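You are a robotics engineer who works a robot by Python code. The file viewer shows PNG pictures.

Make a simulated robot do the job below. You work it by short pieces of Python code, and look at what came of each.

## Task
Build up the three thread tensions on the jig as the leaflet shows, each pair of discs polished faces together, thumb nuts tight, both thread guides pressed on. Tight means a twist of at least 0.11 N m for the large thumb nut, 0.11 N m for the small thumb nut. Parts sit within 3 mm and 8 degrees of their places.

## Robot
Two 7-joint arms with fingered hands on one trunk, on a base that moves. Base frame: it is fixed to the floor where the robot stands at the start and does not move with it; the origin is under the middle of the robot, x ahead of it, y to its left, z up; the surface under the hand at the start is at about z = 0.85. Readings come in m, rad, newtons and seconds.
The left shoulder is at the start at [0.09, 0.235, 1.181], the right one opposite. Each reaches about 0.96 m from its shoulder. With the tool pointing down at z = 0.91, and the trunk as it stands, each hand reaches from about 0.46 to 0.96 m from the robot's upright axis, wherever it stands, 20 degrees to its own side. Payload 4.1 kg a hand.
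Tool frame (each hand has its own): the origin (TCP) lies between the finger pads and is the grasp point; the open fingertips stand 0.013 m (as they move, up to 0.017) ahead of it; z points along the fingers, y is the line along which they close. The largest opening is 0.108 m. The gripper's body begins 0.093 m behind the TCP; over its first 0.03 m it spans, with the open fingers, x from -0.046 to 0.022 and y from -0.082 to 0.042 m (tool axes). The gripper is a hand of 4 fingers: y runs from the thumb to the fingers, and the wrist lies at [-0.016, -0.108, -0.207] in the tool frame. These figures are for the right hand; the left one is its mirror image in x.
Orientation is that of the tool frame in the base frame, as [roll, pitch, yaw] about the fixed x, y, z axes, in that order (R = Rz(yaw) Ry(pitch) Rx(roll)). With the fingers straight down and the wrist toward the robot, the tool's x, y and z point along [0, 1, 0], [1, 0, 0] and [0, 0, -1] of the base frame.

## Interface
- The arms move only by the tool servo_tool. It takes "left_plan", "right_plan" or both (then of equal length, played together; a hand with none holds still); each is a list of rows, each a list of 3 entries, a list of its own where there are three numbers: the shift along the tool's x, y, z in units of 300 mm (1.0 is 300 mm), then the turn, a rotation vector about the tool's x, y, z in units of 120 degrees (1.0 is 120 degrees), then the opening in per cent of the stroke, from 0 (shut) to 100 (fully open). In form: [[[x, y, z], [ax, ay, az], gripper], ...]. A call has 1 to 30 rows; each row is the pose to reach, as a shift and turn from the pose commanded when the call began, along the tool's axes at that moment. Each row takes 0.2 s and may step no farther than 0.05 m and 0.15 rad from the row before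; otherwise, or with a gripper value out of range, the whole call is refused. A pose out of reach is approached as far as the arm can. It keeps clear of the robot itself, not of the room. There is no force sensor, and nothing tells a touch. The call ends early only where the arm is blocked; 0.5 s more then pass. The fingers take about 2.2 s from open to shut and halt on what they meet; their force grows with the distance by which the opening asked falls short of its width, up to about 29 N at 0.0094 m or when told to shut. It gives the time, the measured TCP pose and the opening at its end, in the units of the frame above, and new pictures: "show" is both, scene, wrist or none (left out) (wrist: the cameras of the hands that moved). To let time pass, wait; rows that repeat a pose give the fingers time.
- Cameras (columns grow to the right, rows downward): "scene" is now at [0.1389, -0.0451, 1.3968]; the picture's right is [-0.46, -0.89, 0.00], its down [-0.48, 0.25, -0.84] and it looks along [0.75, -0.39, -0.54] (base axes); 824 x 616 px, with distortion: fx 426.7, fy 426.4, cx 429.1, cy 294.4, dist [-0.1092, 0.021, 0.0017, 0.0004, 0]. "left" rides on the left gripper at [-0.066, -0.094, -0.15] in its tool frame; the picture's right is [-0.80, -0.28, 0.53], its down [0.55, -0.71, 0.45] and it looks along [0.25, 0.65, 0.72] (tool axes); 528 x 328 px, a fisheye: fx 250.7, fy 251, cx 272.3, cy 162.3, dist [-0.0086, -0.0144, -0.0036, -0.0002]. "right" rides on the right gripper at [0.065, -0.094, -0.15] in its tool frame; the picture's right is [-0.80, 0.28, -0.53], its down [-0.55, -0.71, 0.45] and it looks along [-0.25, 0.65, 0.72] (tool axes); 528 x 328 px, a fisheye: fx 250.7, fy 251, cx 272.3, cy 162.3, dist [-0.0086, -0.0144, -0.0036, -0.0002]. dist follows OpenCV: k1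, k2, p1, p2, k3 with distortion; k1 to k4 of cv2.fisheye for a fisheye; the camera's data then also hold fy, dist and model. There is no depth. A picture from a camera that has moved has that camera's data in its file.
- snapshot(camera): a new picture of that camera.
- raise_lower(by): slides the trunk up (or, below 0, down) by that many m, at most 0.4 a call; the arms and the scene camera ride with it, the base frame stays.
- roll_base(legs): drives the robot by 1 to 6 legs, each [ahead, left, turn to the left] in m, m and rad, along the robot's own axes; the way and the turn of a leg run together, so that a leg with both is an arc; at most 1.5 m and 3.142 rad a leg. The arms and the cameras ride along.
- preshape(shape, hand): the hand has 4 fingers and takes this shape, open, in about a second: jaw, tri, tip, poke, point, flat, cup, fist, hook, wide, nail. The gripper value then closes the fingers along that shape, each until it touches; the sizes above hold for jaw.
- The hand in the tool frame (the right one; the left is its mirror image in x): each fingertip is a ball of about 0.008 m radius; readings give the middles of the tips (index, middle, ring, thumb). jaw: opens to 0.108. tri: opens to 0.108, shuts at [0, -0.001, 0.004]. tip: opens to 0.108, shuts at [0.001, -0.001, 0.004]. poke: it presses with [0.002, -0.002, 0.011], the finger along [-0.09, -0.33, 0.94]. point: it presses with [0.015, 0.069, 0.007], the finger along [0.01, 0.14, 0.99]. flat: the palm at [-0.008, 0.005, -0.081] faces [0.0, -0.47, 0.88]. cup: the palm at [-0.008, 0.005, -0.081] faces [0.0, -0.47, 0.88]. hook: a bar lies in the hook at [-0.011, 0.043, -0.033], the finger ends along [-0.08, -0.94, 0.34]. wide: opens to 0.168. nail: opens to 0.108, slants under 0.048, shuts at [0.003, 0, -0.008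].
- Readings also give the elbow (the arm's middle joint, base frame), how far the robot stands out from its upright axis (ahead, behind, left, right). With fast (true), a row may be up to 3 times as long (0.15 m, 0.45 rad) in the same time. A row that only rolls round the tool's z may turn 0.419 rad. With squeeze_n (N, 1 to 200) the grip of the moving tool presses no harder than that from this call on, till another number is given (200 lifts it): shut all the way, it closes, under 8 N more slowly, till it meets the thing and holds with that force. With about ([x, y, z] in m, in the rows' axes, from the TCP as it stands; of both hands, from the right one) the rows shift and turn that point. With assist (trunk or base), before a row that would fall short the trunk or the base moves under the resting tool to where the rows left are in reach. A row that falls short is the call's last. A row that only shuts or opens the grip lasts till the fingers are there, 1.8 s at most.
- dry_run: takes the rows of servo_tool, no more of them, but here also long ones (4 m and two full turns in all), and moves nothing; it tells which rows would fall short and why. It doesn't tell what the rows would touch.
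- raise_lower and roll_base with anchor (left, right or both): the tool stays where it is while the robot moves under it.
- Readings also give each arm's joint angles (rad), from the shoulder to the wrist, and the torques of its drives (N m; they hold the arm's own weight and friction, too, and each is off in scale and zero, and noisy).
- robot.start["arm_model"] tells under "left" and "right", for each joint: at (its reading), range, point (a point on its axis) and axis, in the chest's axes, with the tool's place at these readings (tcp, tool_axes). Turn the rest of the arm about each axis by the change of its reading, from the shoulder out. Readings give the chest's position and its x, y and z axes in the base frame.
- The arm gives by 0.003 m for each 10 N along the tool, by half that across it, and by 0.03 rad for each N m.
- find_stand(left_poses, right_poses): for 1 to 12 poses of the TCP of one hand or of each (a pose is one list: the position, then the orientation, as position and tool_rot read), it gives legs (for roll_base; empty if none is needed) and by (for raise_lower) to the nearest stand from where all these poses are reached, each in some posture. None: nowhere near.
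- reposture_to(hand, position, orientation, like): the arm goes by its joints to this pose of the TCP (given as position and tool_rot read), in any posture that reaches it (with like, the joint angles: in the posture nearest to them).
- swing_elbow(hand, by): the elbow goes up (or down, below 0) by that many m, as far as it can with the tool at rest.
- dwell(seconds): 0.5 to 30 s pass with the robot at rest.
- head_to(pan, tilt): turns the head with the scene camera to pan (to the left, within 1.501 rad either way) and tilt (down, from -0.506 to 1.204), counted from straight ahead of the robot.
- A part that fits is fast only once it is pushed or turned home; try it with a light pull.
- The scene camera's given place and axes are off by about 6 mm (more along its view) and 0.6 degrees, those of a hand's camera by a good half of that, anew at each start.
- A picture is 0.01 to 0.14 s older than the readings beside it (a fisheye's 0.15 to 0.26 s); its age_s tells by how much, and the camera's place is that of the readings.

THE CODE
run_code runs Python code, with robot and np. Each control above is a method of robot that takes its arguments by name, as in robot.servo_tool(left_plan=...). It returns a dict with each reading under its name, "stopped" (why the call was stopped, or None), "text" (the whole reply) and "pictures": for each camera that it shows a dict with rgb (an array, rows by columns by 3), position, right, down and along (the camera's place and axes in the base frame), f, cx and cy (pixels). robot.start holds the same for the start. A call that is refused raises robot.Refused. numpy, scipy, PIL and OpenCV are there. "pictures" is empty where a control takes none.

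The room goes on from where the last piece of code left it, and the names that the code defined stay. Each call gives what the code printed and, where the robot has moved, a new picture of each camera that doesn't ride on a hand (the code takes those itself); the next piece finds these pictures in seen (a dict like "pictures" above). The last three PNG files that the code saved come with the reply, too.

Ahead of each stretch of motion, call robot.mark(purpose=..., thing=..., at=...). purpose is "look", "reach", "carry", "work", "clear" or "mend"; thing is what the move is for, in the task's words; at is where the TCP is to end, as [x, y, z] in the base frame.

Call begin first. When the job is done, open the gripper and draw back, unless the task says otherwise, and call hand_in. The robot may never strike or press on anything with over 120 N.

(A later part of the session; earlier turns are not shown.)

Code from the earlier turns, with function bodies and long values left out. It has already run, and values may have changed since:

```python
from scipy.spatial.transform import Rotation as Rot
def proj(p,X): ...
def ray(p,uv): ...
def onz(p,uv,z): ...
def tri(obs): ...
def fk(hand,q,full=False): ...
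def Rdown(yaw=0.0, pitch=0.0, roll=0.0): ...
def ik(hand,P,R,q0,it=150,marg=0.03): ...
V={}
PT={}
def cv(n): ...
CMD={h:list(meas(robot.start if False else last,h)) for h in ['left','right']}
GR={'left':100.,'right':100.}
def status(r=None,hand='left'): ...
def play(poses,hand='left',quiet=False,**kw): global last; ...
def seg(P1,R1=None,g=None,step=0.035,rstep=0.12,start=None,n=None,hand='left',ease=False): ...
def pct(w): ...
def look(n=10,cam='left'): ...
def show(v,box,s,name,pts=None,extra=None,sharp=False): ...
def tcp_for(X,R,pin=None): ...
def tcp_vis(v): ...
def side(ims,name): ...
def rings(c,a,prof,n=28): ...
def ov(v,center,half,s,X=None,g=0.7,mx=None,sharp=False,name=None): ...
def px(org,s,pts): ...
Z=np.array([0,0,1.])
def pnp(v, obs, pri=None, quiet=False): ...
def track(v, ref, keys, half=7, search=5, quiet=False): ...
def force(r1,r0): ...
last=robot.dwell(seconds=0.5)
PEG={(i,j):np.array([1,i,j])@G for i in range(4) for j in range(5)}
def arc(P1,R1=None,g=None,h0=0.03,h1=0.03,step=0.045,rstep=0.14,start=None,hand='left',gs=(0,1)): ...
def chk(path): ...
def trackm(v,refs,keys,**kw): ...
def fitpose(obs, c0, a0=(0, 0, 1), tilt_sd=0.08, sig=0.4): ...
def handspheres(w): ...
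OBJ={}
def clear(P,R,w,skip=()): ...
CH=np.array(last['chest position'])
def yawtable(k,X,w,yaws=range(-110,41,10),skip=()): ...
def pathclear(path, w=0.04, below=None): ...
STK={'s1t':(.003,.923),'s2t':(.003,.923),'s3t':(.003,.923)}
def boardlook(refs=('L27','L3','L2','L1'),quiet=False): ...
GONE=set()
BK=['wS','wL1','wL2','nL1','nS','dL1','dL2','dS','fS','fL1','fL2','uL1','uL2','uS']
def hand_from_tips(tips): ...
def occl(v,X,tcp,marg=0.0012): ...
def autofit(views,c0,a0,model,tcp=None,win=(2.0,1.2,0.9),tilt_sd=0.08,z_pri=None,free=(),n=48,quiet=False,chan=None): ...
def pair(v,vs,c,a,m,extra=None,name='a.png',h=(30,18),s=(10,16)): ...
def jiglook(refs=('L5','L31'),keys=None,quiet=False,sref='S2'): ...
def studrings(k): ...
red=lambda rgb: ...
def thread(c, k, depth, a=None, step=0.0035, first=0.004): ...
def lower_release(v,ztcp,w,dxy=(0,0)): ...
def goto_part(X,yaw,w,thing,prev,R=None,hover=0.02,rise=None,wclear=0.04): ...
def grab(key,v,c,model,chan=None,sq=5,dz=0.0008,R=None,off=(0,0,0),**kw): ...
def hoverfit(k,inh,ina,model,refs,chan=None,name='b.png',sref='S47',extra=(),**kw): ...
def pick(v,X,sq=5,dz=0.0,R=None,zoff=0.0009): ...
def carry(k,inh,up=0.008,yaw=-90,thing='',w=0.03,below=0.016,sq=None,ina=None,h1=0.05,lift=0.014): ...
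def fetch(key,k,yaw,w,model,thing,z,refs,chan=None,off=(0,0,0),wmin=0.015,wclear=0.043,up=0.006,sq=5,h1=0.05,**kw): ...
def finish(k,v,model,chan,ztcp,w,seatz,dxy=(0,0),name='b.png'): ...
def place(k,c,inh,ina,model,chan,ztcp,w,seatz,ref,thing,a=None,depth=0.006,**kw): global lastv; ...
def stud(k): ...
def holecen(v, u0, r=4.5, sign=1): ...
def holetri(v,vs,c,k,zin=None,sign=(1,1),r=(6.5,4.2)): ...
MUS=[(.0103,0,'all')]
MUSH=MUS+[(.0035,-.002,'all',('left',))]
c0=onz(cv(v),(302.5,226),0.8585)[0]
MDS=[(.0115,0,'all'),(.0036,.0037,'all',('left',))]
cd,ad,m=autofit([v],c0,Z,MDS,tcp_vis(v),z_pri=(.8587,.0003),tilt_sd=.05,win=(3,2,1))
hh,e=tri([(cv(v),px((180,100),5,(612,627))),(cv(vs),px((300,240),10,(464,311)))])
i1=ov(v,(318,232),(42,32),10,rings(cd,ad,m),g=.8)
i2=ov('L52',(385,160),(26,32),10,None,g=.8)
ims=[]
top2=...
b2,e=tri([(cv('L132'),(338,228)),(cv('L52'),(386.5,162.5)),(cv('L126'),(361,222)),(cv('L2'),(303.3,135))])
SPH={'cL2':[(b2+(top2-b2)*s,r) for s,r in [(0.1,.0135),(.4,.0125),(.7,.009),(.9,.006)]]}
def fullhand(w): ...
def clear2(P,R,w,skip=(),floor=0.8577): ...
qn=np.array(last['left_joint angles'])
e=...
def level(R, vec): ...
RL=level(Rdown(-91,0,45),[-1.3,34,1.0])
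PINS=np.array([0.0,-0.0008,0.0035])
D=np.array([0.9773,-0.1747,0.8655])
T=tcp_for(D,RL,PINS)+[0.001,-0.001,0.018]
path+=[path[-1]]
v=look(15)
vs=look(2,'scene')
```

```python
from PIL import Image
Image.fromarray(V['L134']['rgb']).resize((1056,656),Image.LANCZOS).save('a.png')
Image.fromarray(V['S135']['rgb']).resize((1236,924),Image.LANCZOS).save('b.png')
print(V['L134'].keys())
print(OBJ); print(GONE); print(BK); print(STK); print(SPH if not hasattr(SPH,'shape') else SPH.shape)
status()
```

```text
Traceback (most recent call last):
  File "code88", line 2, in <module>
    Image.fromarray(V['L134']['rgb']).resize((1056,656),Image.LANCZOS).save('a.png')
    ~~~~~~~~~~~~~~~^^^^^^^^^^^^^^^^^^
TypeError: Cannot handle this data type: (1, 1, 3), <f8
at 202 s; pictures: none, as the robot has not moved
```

```python
u8=lambda a: np.clip(a,0,255).astype(np.uint8)
Image.fromarray(u8(V['L134']['rgb'])).resize((1056,656),Image.LANCZOS).save('a.png')
Image.fromarray(u8(V['S135']['rgb'])).resize((1236,924),Image.LANCZOS).save('b.png')
print(V['L134'].keys())
print(OBJ); print(GONE); print(BK); print(STK); print(SPH)
status()
```

```text
dict_keys(['position', 'right', 'down', 'along', 'f', 'cx', 'cy', 'fy', 'dist', 'model', 'age_s', 'rgb', 'diff', 'tcp', 'tips', 'cam'])
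{'peg00': (array([0.8189, 0.0476]), 0.0065, 0.868), 'pin00': (array([0.8189, 0.0476]), 0.0025, 0.875), 'peg01': (array([ 0.8207, -0.0085]), 0.0065, 0.868), 'pin01': (array([ 0.8207, -0.0085]), 0.0025, 0.875), 'peg02': (array([ 0.8226, -0.0646]), 0.0065, 0.868), 'pin02': (array([ 0.8226, -0.0646]), 0.0025, 0.875), 'peg03': (array([ 0.8244, -0.1207]), 0.0065, 0.868), 'pin03': (array([ 0.8244, -0.1207]), 0.0025, 0.875), 'peg04': (array([ 0.8262, -0.1769]), 0.0065, 0.868), 'pin04': (array([ 0.8262, -0.1769]), 0.0025, 0.875), 'peg10': (array([0.8742, 0.0492]), 0.0065, 0.868), 'pin10': (array([0.8742, 0.0492]), 0.0025, 0.875), 'peg11': (array([ 0.876 , -0.0069]), 0.0065, 0.868), 'pin11': (array([ 0.876 , -0.0069]), 0.0025, 0.875), 'peg12': (array([ 0.8779, -0.063 ]), 0.0065, 0.868), 'pin12': (array([ 0.8779, -0.063 ]), 0.0025, 0.875), 'peg13': (array([ 0.8797, -0.1191]), 0.0065, 0.868), 'pin13': (array([ 0.8797, -0.1191]), 0.0025, 0.875), 'peg14': (array([ 0.8815, -0.1753]), 0.0065, 0.868), 'pin14': (array([ 0.8815, -0.1753]), 0.0025, 0.875), 'peg20': (array([0.9295, 0.0508]), 0.0065, 0.868), 'pin20': (array([0.9295, 0.0508]), 0.0025, 0.875), 'peg21': (array([ 0.9313, -0.0053]), 0.0065, 0.868), 'pin21': (array([ 0.9313, -0.0053]), 0.0025, 0.875), 'peg22': (array([ 0.9332, -0.0614]), 0.0065, 0.868), 'pin22': (array([ 0.9332, -0.0614]), 0.0025, 0.875), 'peg23': (array([ 0.935 , -0.1175]), 0.0065, 0.868), 'pin23': (array([ 0.935 , -0.1175]), 0.0025, 0.875), 'peg24': (array([ 0.9368, -0.1737]), 0.0065, 0.868), 'pin24': (array([ 0.9368, -0.1737]), 0.0025, 0.875), 'peg30': (array([0.9848, 0.0524]), 0.0065, 0.868), 'pin30': (array([0.9848, 0.0524]), 0.0025, 0.875), 'peg31': (array([ 0.9867, -0.0037]), 0.0065, 0.868), 'pin31': (array([ 0.9867, -0.0037]), 0.0025, 0.875), 'peg32': (array([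 0.9885, -0.0598]), 0.0065, 0.868), 'pin32': (array([ 0.9885, -0.0598]), 0.0025, 0.875), 'peg33': (array([ 0.9903, -0.1159]), 0.0065, 0.868), 'pin33': (array([ 0.9903, -0.1159]), 0.0025, 0.875), 'peg34': (array([ 0.9921, -0.1721]), 0.0065, 0.868), 'pin34': (array([ 0.9921, -0.1721]), 0.0025, 0.875), 'wL1': (array([ 0.9112, -0.136 ]), 0.015, 0.865), 'wL2': (array([ 0.8491, -0.1864]), 0.015, 0.865), 'wS': (array([ 0.9547, -0.1508]), 0.01, 0.865), 'nL1': (array([ 0.917 , -0.0763]), 0.013, 0.875), 'nS': (array([ 0.8213, -0.0271]), 0.01, 0.875), 'cL1': (array([0.942, 0.04 ]), 0.014, 0.882), 'cS': (array([ 0.89 , -0.193]), 0.01, 0.88), 'nL2': (array([0.89, 0.06]), 0.015, 0.884)}
{'uL1', 'dL1', 'dS', 'fL2', 'dL2', 'uL2', 'fL1', 'uS', 'fS'}
['wS', 'wL1', 'wL2', 'nL1', 'nS', 'dL1', 'dL2', 'dS', 'fS', 'fL1', 'fL2', 'uL1', 'uL2', 'uS']
{'s1t': (0.003, 0.923), 's2t': (0.003, 0.923), 's3t': (0.003, 0.923)}
{'cL2': [(array([ 0.9395, -0.188 ,  0.8686]), 0.0135), (array([ 0.9393, -0.1903,  0.8728]), 0.0125), (array([ 0.9392, -0.1925,  0.8769]), 0.009), (array([ 0.9391, -0.194 ,  0.8797]), 0.006)]}
t=201.5 P=[ 0.9756 -0.1756  0.8856] yaw=-90.7 dP(mm)=[-0.2  0.7 -0.4] dR(mrad)=[-6.  6.  5.] w=0.0315 stopped=None
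  tips [[-0.0011, 0.024, 0.0054], [0.0106, -0.0053, -0.0516], [0.027, -0.0079, -0.0595], [0.0019, -0.025, 0.0031]] 
  q [1.159, 0.654, -1.157, 1.311, 1.333, -0.471, -0.995] elbow [0.551, 0.1252, 1.077] tau [18.04, 6.06, 10.61, 1.31, -0.71, 1.31, 0.24]
at 202 s; pictures: a.png, b.png
```

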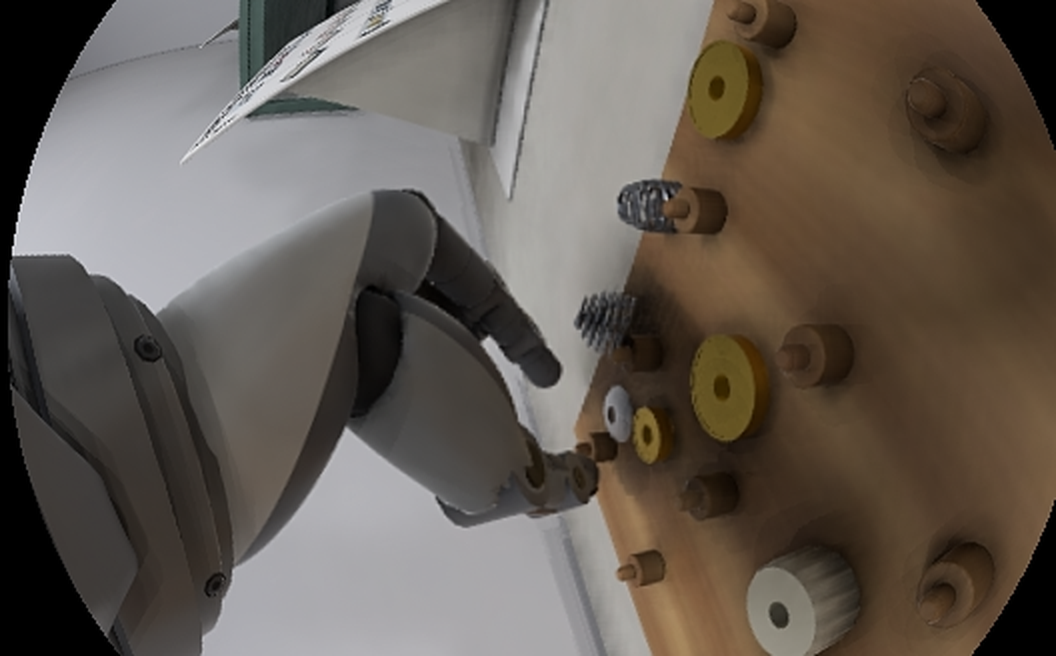

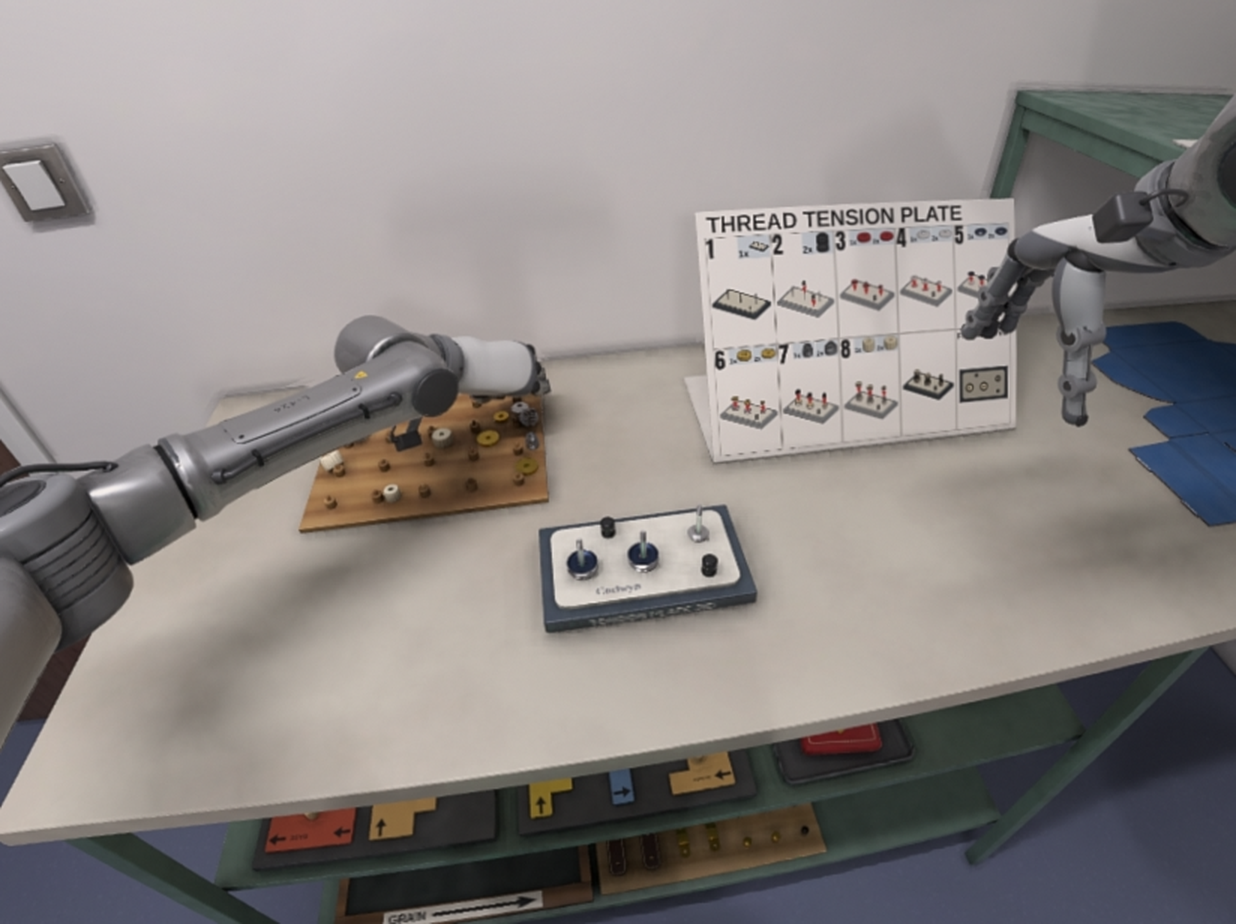

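```python
print({k:v.round(4).tolist() for k,v in PT.items()})
p=cv('L134')
for k in ['wS','wL1','wL2','nL1']: print(k,proj(p,PT[k]))
ims=[ov('L134',PT[k],22,10,X=[PT[k]]) for k in ['wS','wL1','wL2','nL1']]
side(ims,'a.png')
```

```text
{'cBL': [1.0163, 0.087, 0.8596], 'cBR': [1.0288, -0.2029, 0.8587], 'cFL': [0.784, 0.0781, 0.8582], 'cFR': [0.7946, -0.2116, 0.8579], 'dL1': [0.8764, -0.0067, 0.8731], 'dL2': [0.8223, -0.0647, 0.8728], 'dS': [0.824, -0.1209, 0.873], 'g1': [0.8639, -0.1081, 0.8746], 'g2': [0.8387, -0.1494, 0.8758], 'jBL': [0.7371, -0.2019, 0.87], 'jBR': [0.745, -0.4105, 0.8707], 'jFL': [0.6136, -0.2075, 0.8713], 'jFR': [0.6218, -0.4143, 0.8712], 'nL1': [0.917, -0.0763, 0.8739], 'nS': [0.8212, -0.0272, 0.8735], 'p1b': [0.7146, -0.2761, 0.878], 'p2b': [0.6497, -0.3718, 0.8778], 's1b': [0.6693, -0.2462, 0.8776], 's2b': [0.6714, -0.3082, 0.8779], 's3b': [0.6975, -0.37, 0.8783], 'wL1': [0.9112, -0.136, 0.8649], 'wL2': [0.8492, -0.1865, 0.8654], 'wS': [0.9548, -0.1508, 0.8653], 'p1t': [0.7148, -0.2763, 0.8877], 'p2t': [0.6497, -0.3714, 0.8881], 's1t': [0.6693, -0.2465, 0.922], 's2t': [0.6715, -0.3085, 0.9225], 's3t': [0.6973, -0.3692, 0.9219], 'fL1': [0.9321, -0.0049, 0.8722], 'fL2': [0.9928, -0.1149, 0.8717], 'fS': [0.8182, 0.0471, 0.8726], 'uL1': [0.986, 0.053, 0.8735], 'uL2': [0.9906, -0.059, 0.8728], 'uS': [0.994, -0.171, 0.8731], 'tC': [0.6392, -0.262, 0.8785], 'tw': [0.6411, -0.2794, 0.8782], 'tn': [0.6406, -0.2962, 0.8782], 'kFR': [0.6364, -0.3984, 0.8769], 'kFL': [0.63, -0.2243, 0.8771], 'kBL': [0.7184, -0.2174, 0.8783], '_': [0.8183, 0.0474, 0.871]}
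wS [[323.5702 217.4031]]
wL1 [[361.172  194.4966]]
wL2 [[358.9567  44.5628]]
nL1 [[389.6458 307.9384]]
L134 org (301, 195) s 10 width 440
L134 org (339, 172) s 10 width 440
L134 org (336, 22) s 10 width 440
L134 org (367, 285) s 10 width 440
at 202 s; pictures: a.png
```

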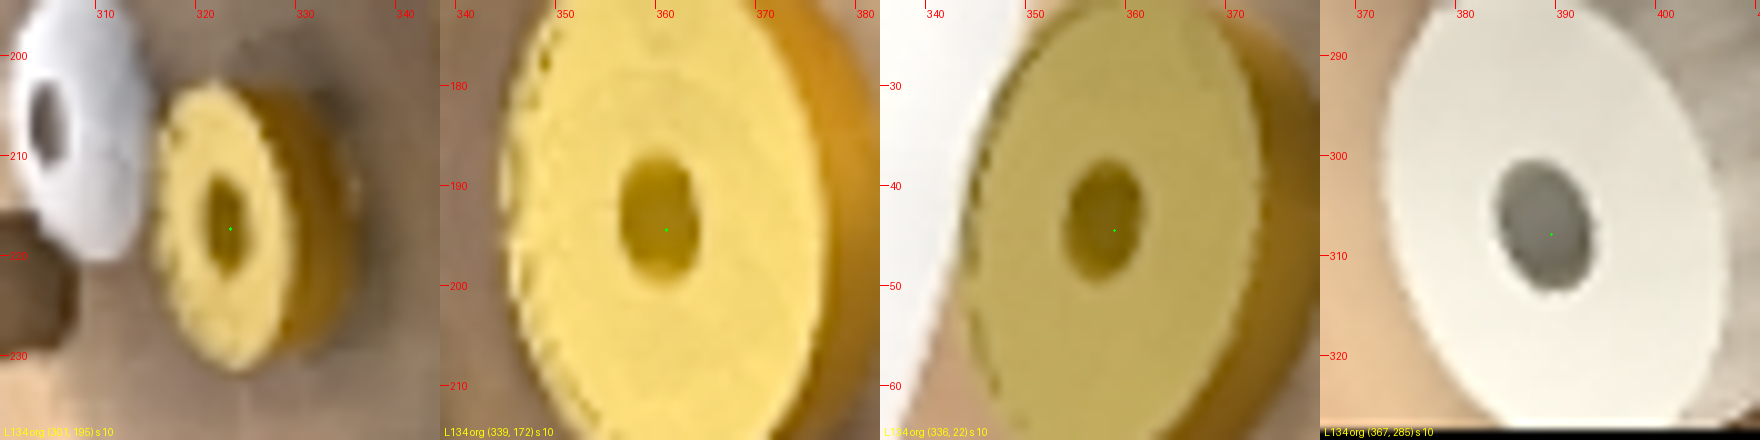

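```python
v='L134'; o={}
for k,r in [('wS',6),('wL1',8.5),('wL2',8.5),('nL1',9)]:
    u,rr=holecen(v,proj(cv(v),PT[k])[0]-[0.8,0.8],r,-1); o[k]=u; print(k,u,rr)
pnp(v,o,pri=np.r_[[.0015]*3,[.002]*3])
P,R=tcp_vis(v); print(P,(P-CMD['left'][0])*1000, Rot.from_matrix(R@CMD['left'][1].T).as_rotvec()*1000)
print(MDS,MUS,MUSH)
u,rr=holecen(v,(305.3,207),5.5,-1); print(u,rr, onz(cv(v),u,0.863))
c=np.array([0.9773,-0.1747,0.8587])
ov(v,c,(50,40),10,X=np.r_[rings(c,Z,[(0.0115,0),(0.003,0.0043)]),P+np.array(last['left_fingertips'])[[0,3]]@R.T],name='a.png')
```

```text
wS [323.1014 217.132 ] 3.423851088629939
wL1 [360.4708 193.3875] 5.1167360825644295
wL2 [357.9211  43.5602] 4.849754265300373
nL1 [389.0701 307.0765] 5.649824180792555
L134 dv [ 0.3  0.5 -0.4  0.3 -0.4 -0.7] res {'wS': [-0.1, -0.4], 'wL1': [-0.0, 0.1], 'wL2': [0.1, 0.1], 'nL1': [0.0, 0.1]}
[ 0.9749 -0.1757  0.8876] [-0.8849  0.5924  1.5926] [-4.8033  1.7451  4.0728]
[(0.0115, 0, 'all'), (0.0036, 0.0037, 'all', ('left',))] [(0.0103, 0, 'all')] [(0.0103, 0, 'all'), (0.0035, -0.002, 'all', ('left',))]
[305.181 207.067] 2.628368172190225 [[ 0.9783 -0.1756  0.863 ]]
L134 org (260, 166) s 10 width 1000
at 202 s; pictures: a.png
```

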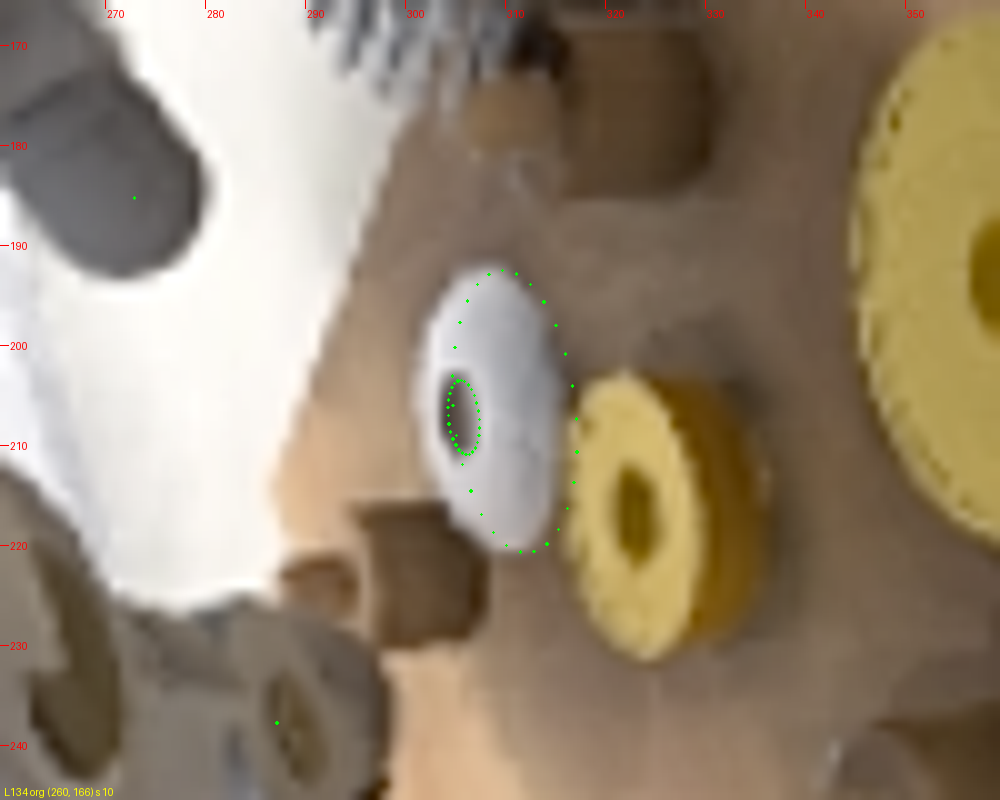

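```python
P,R=tcp_vis('L134'); tips=P+np.array(last['left_fingertips'])[[0,3]]@R.T; print(tips)
D=np.array([0.9778,-0.1751,0.8655])
Tv=tcp_for(D,R,PINS); T=CMD['left'][0]+(Tv-P)+[0,0,0.0003]; print(Tv,T,T-CMD['left'][0])
print(clear2(Tv,R,0.032))
r0=last
robot.mark(purpose='mend',thing='small upper disc',at=Tv.tolist())
path=seg(T,n=5,ease=True)+[(T,CMD['left'][1],GR['left'])]
r=play(path); print(force(r,r0))
v=look(12); o={}
for k,rr in [('wS',6),('wL1',8.5),('wL2',8.5),('nL1',9)]:
    u0=proj(cv(v),PT[k])[0]
    if 10<u0[1]<318: o[k]=holecen(v,u0,rr,-1)[0]
pnp(v,o,pri=np.r_[[.0015]*3,[.002]*3])
P,R=tcp_vis(v); print(P,(P-CMD['left'][0])*1000); tips=P+np.array(last['left_fingertips'])[[0,3]]@R.T; print(tips)
ov(v,c,(50,50),10,X=np.r_[rings(c,Z,[(0.0115,0),(0.003,0.0043)]),tips],name='a.png')
```

```text
[[ 0.9776 -0.2     0.8843]
 [ 0.9788 -0.1509  0.8854]]
[ 0.9753 -0.1757  0.868 ] [ 0.9762 -0.1763  0.8667] [ 0.0004  0.     -0.0193]
[('wS', np.float64(1.9)), ('cL2', np.float64(8.2)), ('floor', np.float64(8.2))]
t=203.0 P=[ 0.9743 -0.177   0.8701] yaw=-90.7 dP(mm)=[-1.9 -0.7  3.4] dR(mrad)=[-1. -5.  5.] w=0.032 stopped=None
  tips [[-0.0011, 0.024, 0.0054], [0.0106, -0.0053, -0.0516], [0.027, -0.0079, -0.0595], [0.0019, -0.025, 0.0031]] 
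  q [1.14, 0.637, -1.162, 1.286, 1.326, -0.449, -1.021] elbow [0.5499, 0.1215, 1.0709] tau [14.75, 5.36, 6.46, 1.06, -0.07, -0.06, 0.44]
[-3.6  1.2 -4.5]
view L137
L137 dv [-0.5  0.6  0.8 -0.7  0.8  0.3] res {'wS': [-0.0, -0.1], 'wL1': [0.3, 0.2], 'wL2': [-0.3, -0.0]}
[ 0.9752 -0.176   0.872 ] [-0.9723  0.329   5.2397]
[[ 0.9779 -0.2002  0.8686]
 [ 0.9792 -0.1511  0.8699]]
L137 org (242, 158) s 10 width 1000
at 203 s; pictures: scene, a.png
```

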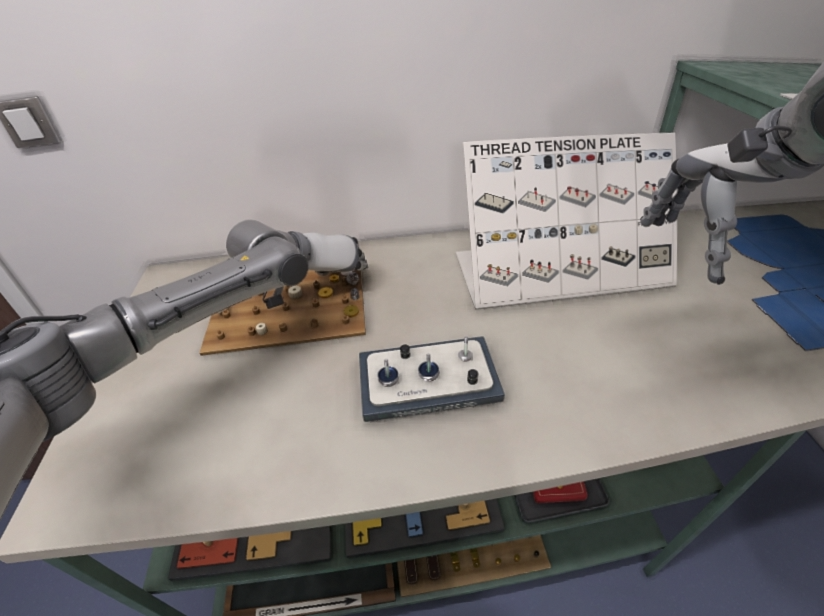

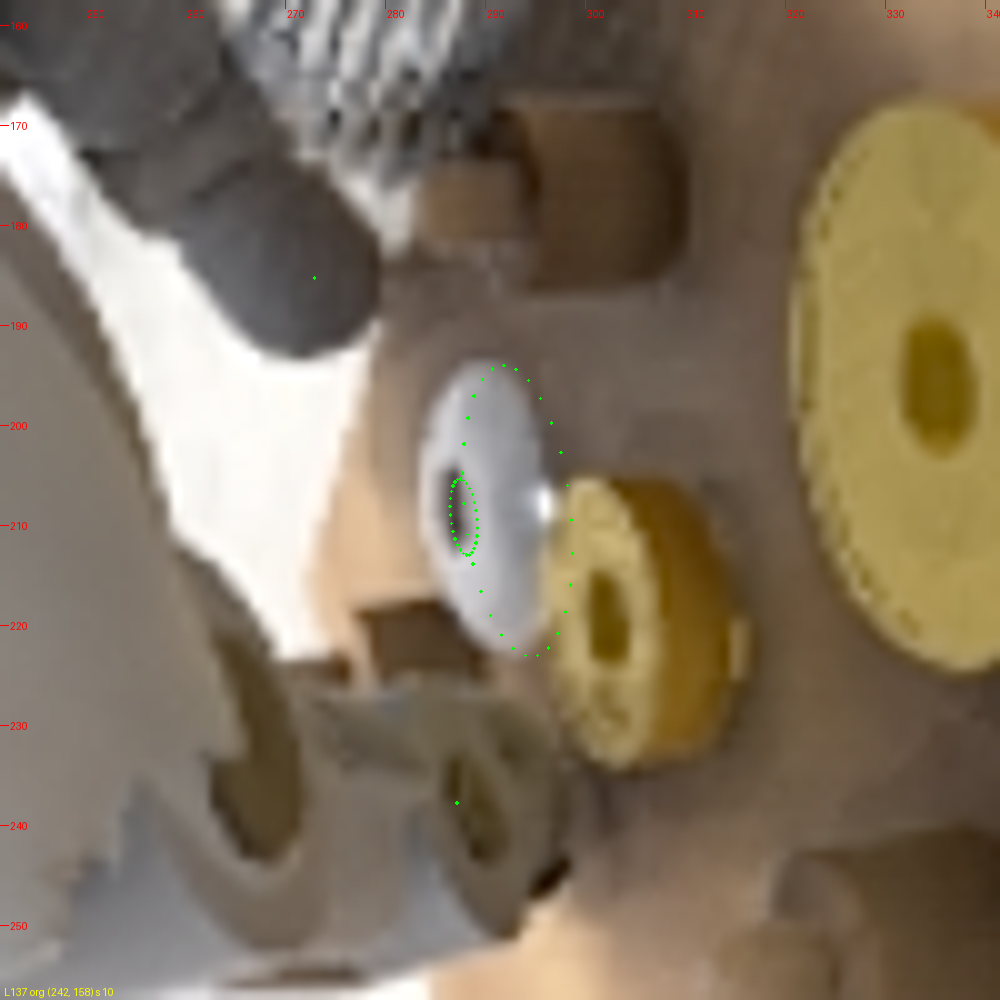

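```python
ims=[ov('L134',(300,190),(90,100),5),ov('L137',(280,190),(90,100),5)]; side(ims,'a.png')
vs=look(8,'scene'); vr=look(8,'right')
ims=[ov('S135',D,(50,35),9),ov(vs,D,(50,35),9)]; side(ims,'b.png')
ims=[ov('R136',D,(50,35),9),ov(vr,D,(50,35),9)]; side(ims,'c.png')
print(R)
```

```text
L134 org (210, 90) s 5 width 900
L137 org (190, 90) s 5 width 900
view S138
view R139
S135 org (296, 233) s 9 width 900
S138 org (296, 234) s 9 width 900
R136 org (71, -7) s 9 width 900
R139 org (71, -7) s 9 width 900
[[ 0.7039 -0.016   0.7102]
 [ 0.0235 -0.9987 -0.0458]
 [ 0.71    0.0489 -0.7026]]
at 203 s; pictures: a.png, b.png, c.png
```

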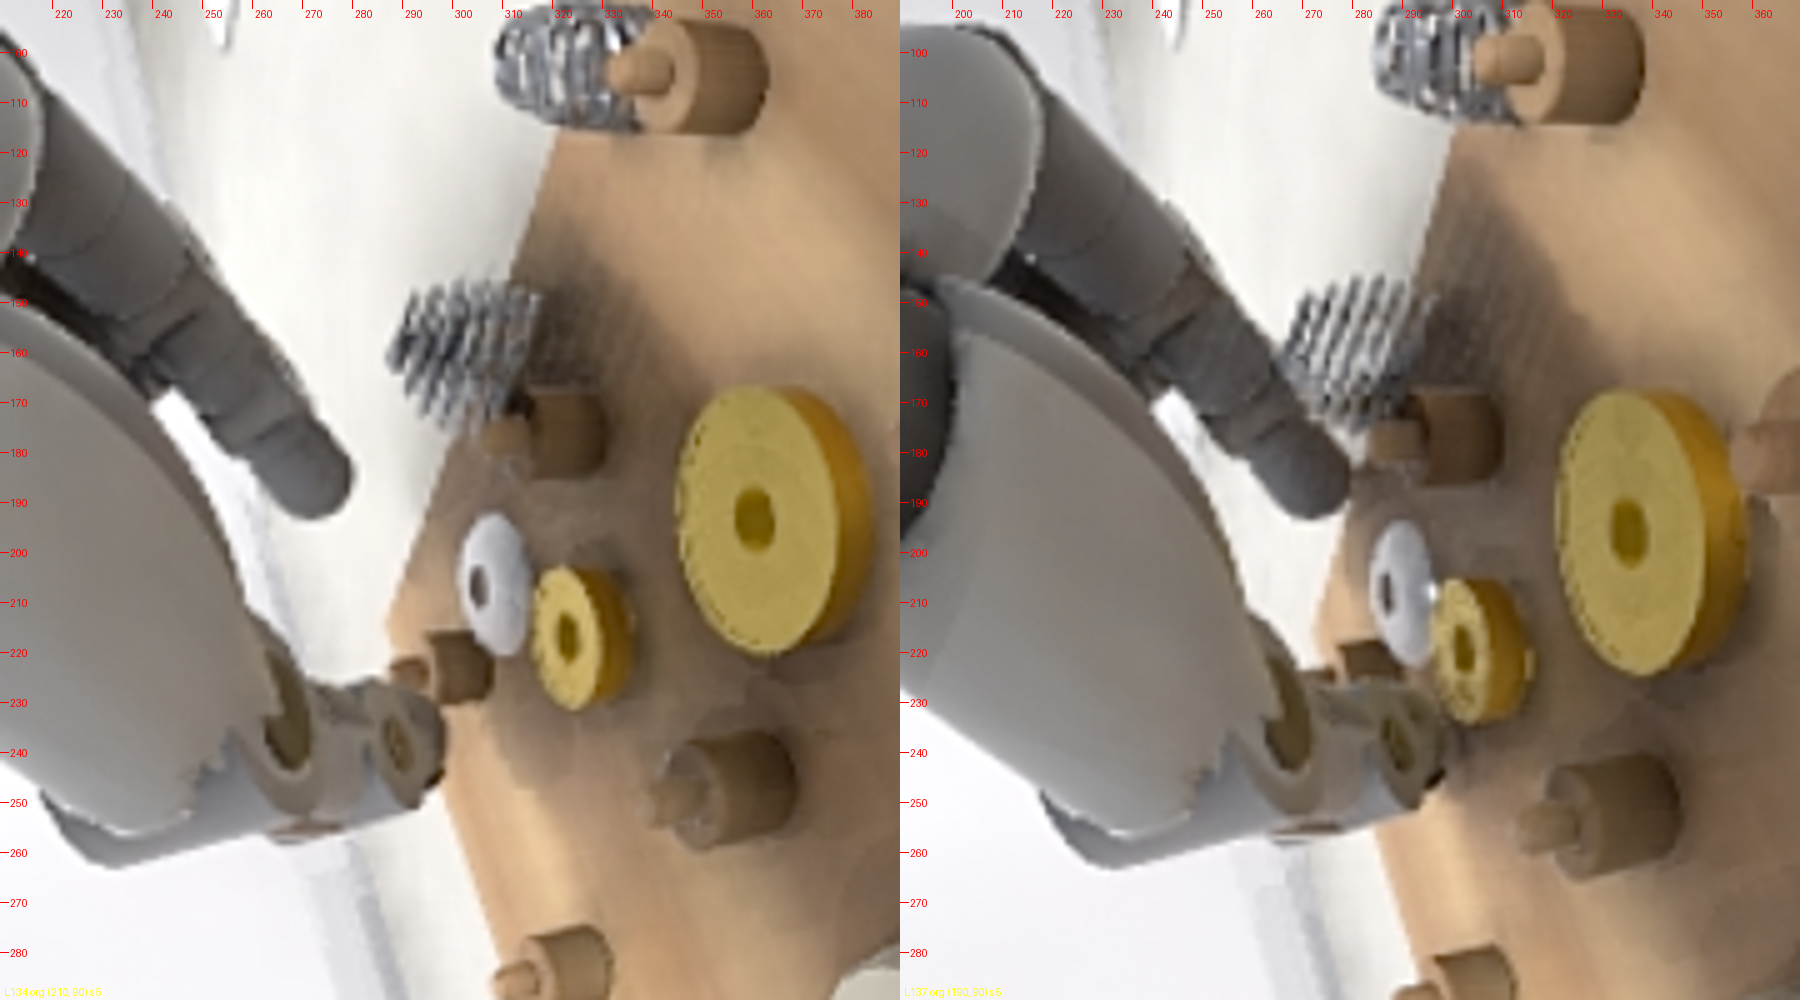

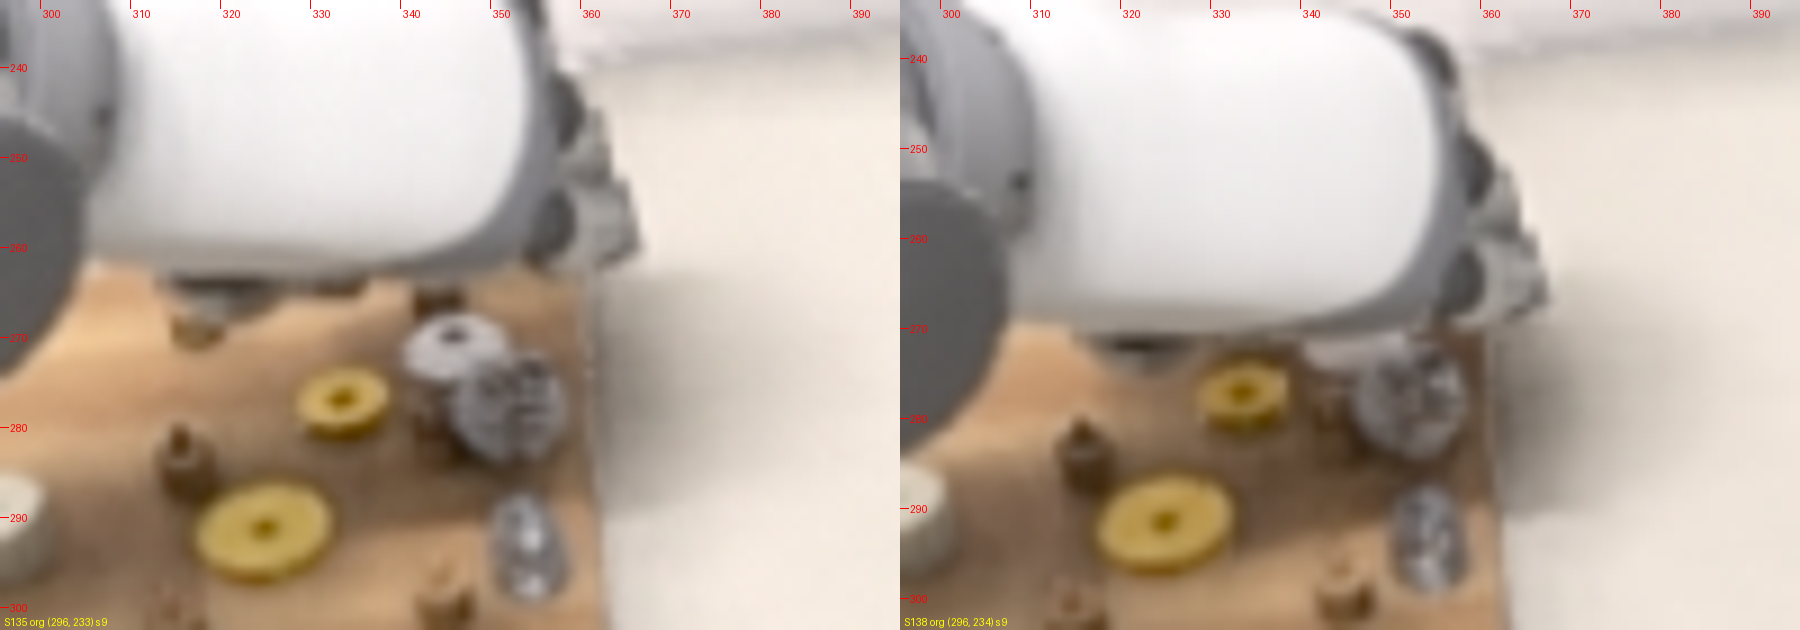

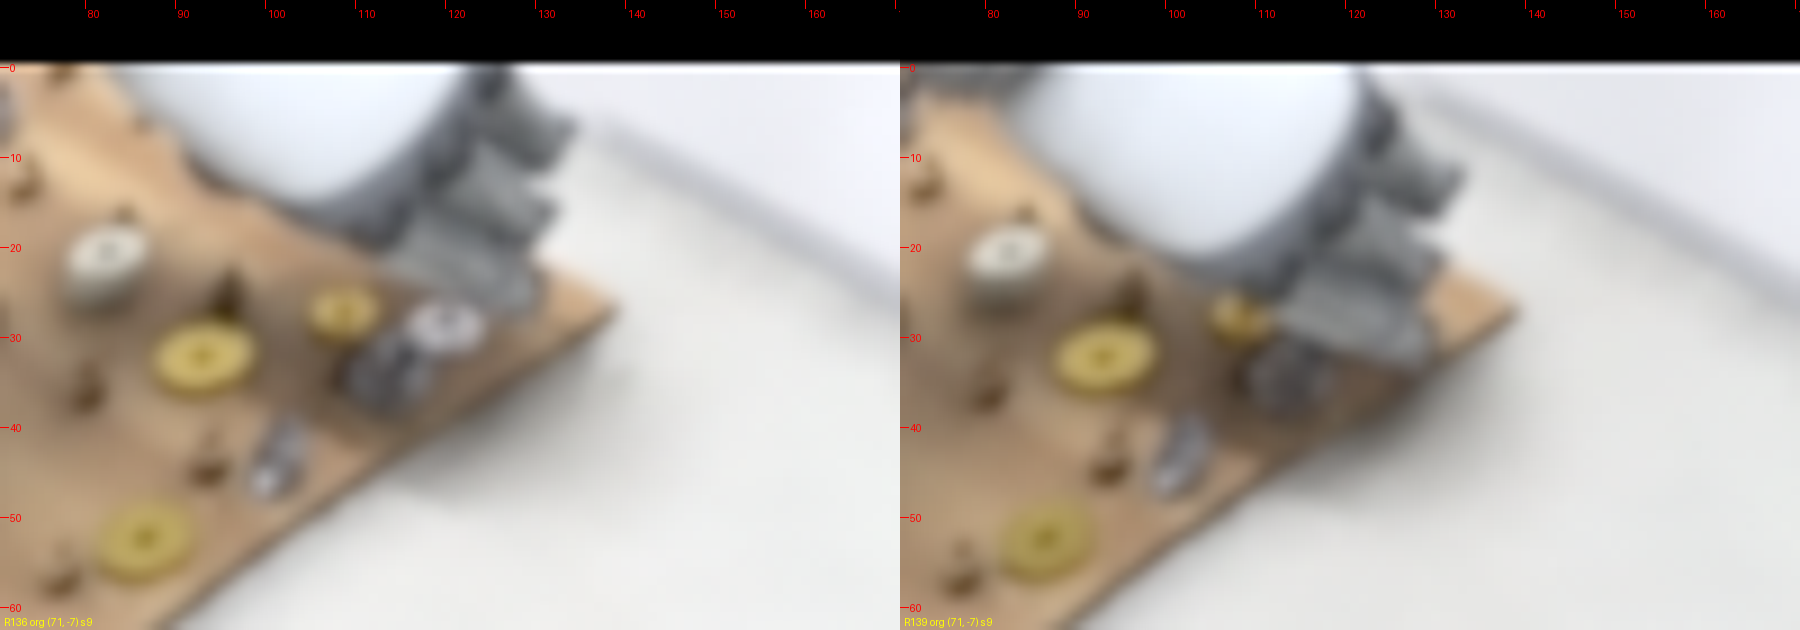

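```python
p=cv('L137')
for nm,u in [('thumb low',(298.3,238)),('index low',(279.6,185)),('index centre',(271.5,185))]:
    d=ray(p,u)[0] if np.ndim(ray(p,u))>1 else ray(p,u)
    print(nm,[ (p['position']+d*(x-p['position'][0])/d[0]).round(4).tolist() for x in (0.96,0.97,0.98)])
pnp('S135',track('S135','S2',['wS','wL1','wL2','nL1','nS'],5,3))
us,_=holecen('S135',(346,269.8),2.6,-1); u1,_=holecen('L134',(305.3,207),5.5,-1); u2,_=holecen('L137',(287,208.5),5,-1)
print(us,u1,u2,tri([(cv('S135'),us),(cv('L134'),u1),(cv('L137'),u2)]))
q=last['left_joint angles']; pp,Rr,pts,axs=fk('left',q,True); dt=np.array(last['left_joint torques'])-np.array(r0['left_joint torques']); w=np.array([1,1,1,.6,.15,.15,.1])
for nm,X in [('index',tips[0]),('thumb',tips[1])]:
    J=np.cross(axs,X-[0,0,.008]-P+pp-pts); F=np.linalg.lstsq(J/w[:,None],-dt/w,rcond=None)[0]; print(nm,F.round(1),(J@F+dt).round(2))
ov('L137',(280,215),(40,45),14,name='a.png',sharp=True,g=0.6)
```

```text
thumb low [[0.96, -0.1404, 0.87], [0.97, -0.1452, 0.8657], [0.98, -0.15, 0.8613]]
index low [[0.96, -0.1855, 0.8705], [0.97, -0.1936, 0.8662], [0.98, -0.2017, 0.8619]]
index centre [[0.96, -0.1861, 0.8767], [0.97, -0.1942, 0.8728], [0.98, -0.2024, 0.8689]]
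S135 dv [-0.  -0.1 -0.1 -0.4  0.1 -0.5] res {'wS': [0.1, -0.1], 'wL1': [-0.1, -0.1], 'wL2': [-0.0, 0.2], 'nL1': [-0.0, 0.1], 'nS': [0.1, -0.0]}
[345.9689 269.7885] [305.181 207.067] [286.9069 208.2007] (array([ 0.977 , -0.1751,  0.8637]), [array([0.02, 0.07]), array([-0.17, -0.34]), array([0.03, 0.46])])
index [ 3.6 -0.9  4.3] [ 1.12 -0.01 -1.3  -0.31  0.01  0.    0.08]
thumb [ 3.  -1.5  4.5] [ 1.31 -0.63 -1.51  0.24 -0.05 -0.13 -0.1 ]
L137 org (240, 170) s 14 width 1120
at 203 s; pictures: a.png
```

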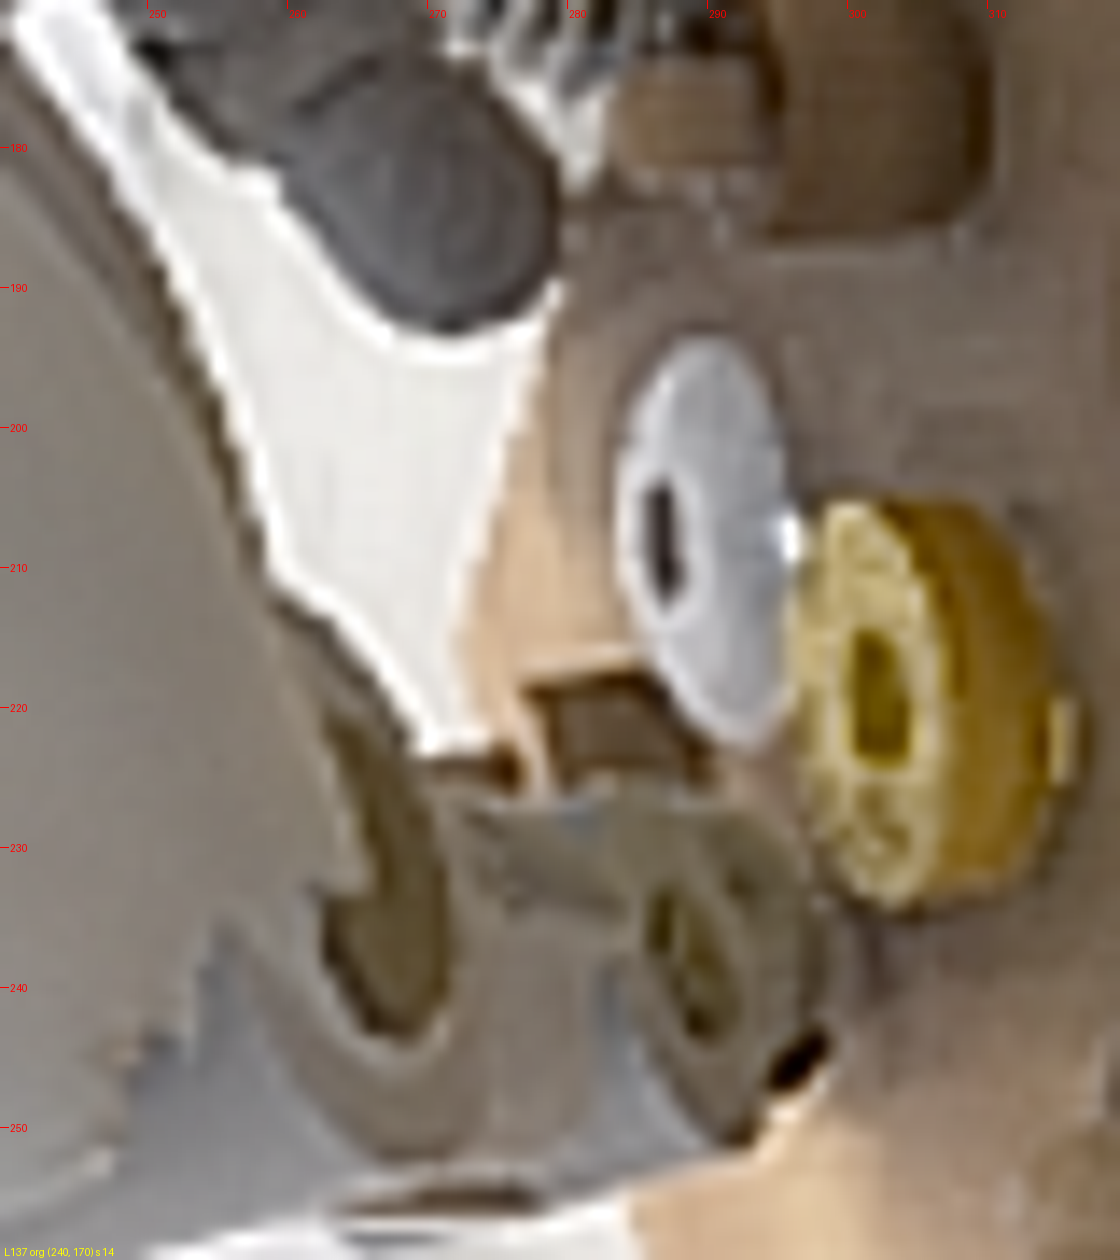

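```python
RL=level(Rdown(-100,0,40),[-1.3,34,1.0])
D=np.array([0.9778,-0.1751,0.8657]); ofs=np.array([-0.0009,0.0006,0.0016])
Tv=tcp_for(D,RL,PINS); T=Tv-ofs
print(Tv,clear2(Tv,RL,0.032),clear2(Tv,RL,0.022))
P0=CMD['left'][0]
path=[(P0+[0.0005,0,0.006],CMD['left'][1],GR['left'])]
path+=seg(T+[0,0,0.005],RL,n=2,start=path[-1])
path+=[(T+[0,0,0.0015],RL,GR['left']),(T,RL,GR['left']),(T,RL,GR['left'])]
assert chk(path)
robot.mark(purpose='mend',thing='small upper disc',at=Tv.tolist())
r=play(path); print(force(r,r0))
def wlook():
    v=look(12); o={}
    for k,rr in [('wS',6),('wL1',8.5),('wL2',8.5),('nL1',9)]:
        if k in GONE: continue
        u0=proj(cv(v),PT[k])[0]
        if 10<u0[1]<318: o[k]=holecen(v,u0,rr,-1)[0]
    pnp(v,o,pri=np.r_[[.0015]*3,[.002]*3])
    P,R=tcp_vis(v); tips=P+np.array(last['left_fingertips'])[[0,3]]@R.T; print(P,(P-CMD['left'][0])*1000,'tips',tips)
    return v,P,R,tips
v,P,R,tips=wlook()
c=np.array([0.977,-0.1751,0.860])
ov(v,c,(50,50),10,X=np.r_[rings(c,Z,[(0.0115,0),(0.0036,0.0037)]),tips],name='a.png')
```

```text
[ 0.9755 -0.1754  0.8684] [('cL2', np.float64(5.8)), ('wS', np.float64(6.9)), ('peg34', np.float64(8.0))] [('peg34', np.float64(4.4)), ('cL2', np.float64(4.5)), ('wS', np.float64(5.7))]
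6 every row is in reach
t=204.2 P=[ 0.9757 -0.1758  0.8701] yaw=-99.9 dP(mm)=[-0.7  0.2  3.3] dR(mrad)=[-3. -2.  1.] w=0.0323 stopped=None
  tips [[-0.0011, 0.024, 0.0054], [0.0106, -0.0053, -0.0516], [0.027, -0.0079, -0.0595], [0.0019, -0.025, 0.0031]] 
  q [1.187, 0.576, -1.033, 1.077, 1.777, -0.702, -1.543] elbow [0.5609, 0.0993, 1.081] tau [15.97, 3.17, 4.9, 0.65, -0.17, -0.39, 0.3]
[-4.  -0.3 -5.4]
view L140
L140 dv [ 0.2  1.1  0.8 -0.6 -0.5 -0.3] res {'wS': [-0.2, -0.7], 'wL1': [-0.0, 0.3], 'wL2': [0.0, -0.0], 'nL1': [0.2, 0.0]}
[ 0.9748 -0.1757  0.8727] [-1.5288  0.3172  5.8339] tips [[ 0.9732 -0.2     0.8691]
 [ 0.9826 -0.1517  0.8702]]
L140 org (241, 159) s 10 width 1000
at 204 s; pictures: scene, a.png
```

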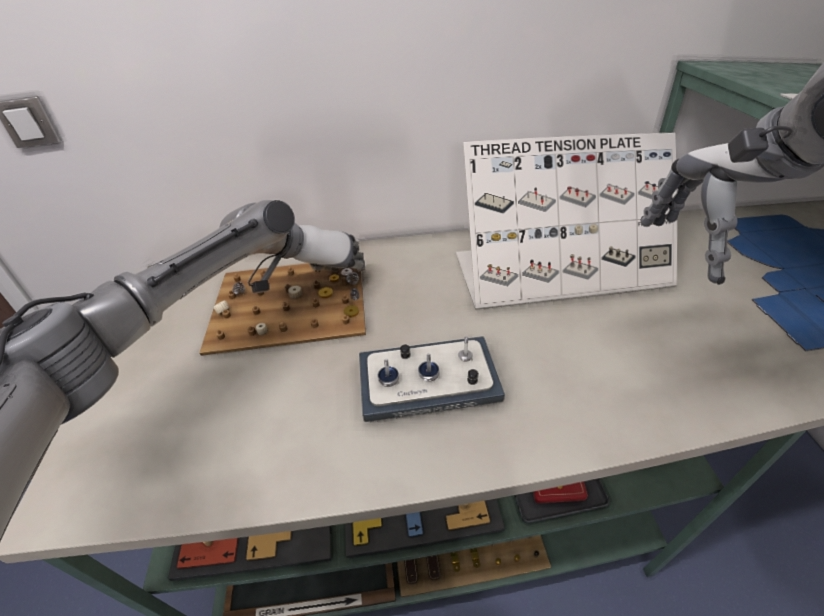

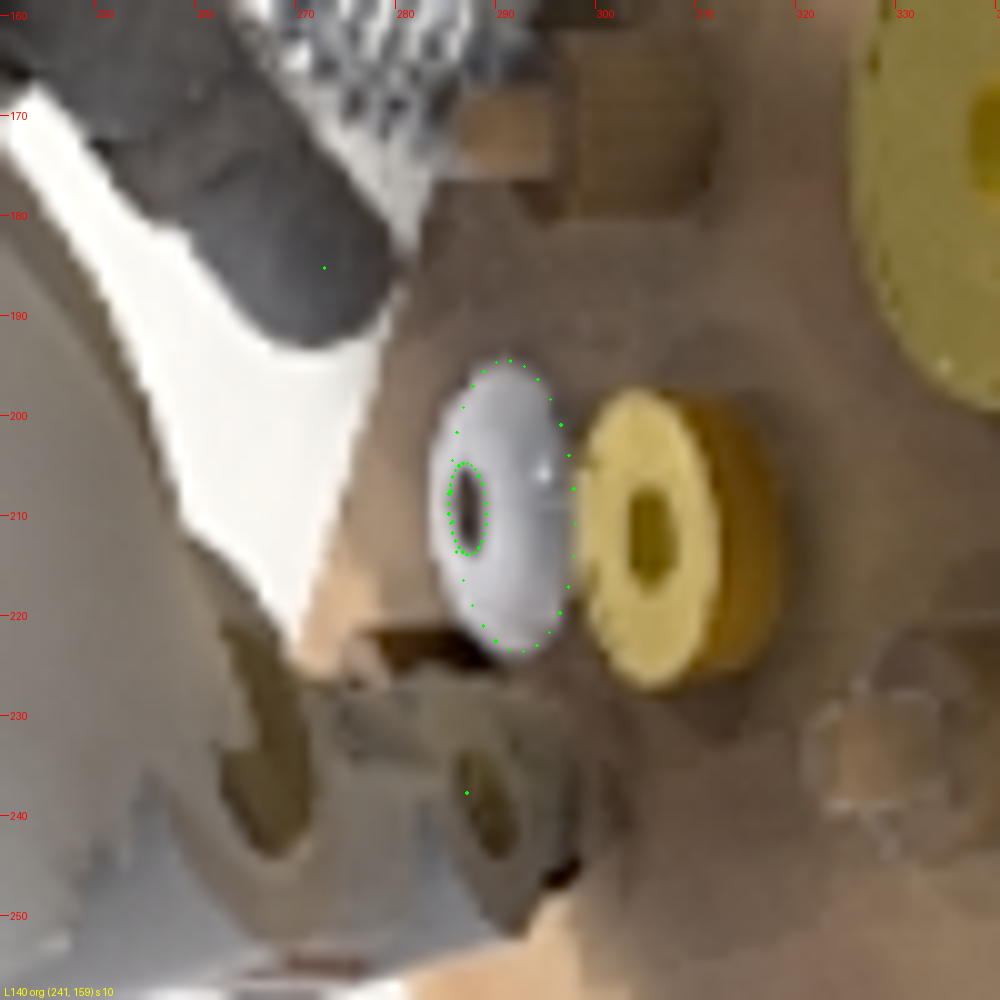

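```python
P0,Rc=CMD['left']; T=P0+[0,0,0.0025]
r=play([(T,Rc,GR['left']),(T,Rc,0)],squeeze_n=4); print(force(r,r0))
v,P,R,tips=wlook()
ov(v,c,(50,50),10,X=np.r_[rings(c,Z,[(0.0115,0),(0.0036,0.0037)]),tips],name='a.png')
```

```text
t=206.1 P=[ 0.9763 -0.176   0.8722] yaw=-100.0 dP(mm)=[-0.1 -0.   2.9] dR(mrad)=[-2.  0.  0.] w=0.0043 stopped=None
  tips [[-0.0026, 0.0045, 0.0044], [0.0094, -0.0034, -0.0567], [0.0266, -0.0085, -0.0654], [-0.0009, -0.0112, 0.0029]] 
  q [1.189, 0.579, -1.033, 1.082, 1.775, -0.705, -1.538] elbow [0.562, 0.0967, 1.0824] tau [16.52, 4.78, 6.6, 1.41, -0.11, 0.02, 0.27]
[-4.5  0.2 -2.7]
view L141
L141 dv [ 0.   1.6 -0.3  0.1 -0.2 -0.9] res {'wS': [-0.1, -0.6], 'wL1': [-0.1, 1.2], 'wL2': [0.1, -0.1], 'nL1': [0.1, -0.0]}
[ 0.9755 -0.1756  0.8738] [-0.872   0.3331  4.4966] tips [[ 0.9755 -0.1805  0.869 ]
 [ 0.9786 -0.165   0.8705]]
L141 org (243, 158) s 10 width 1000
at 206 s; pictures: scene, a.png
```

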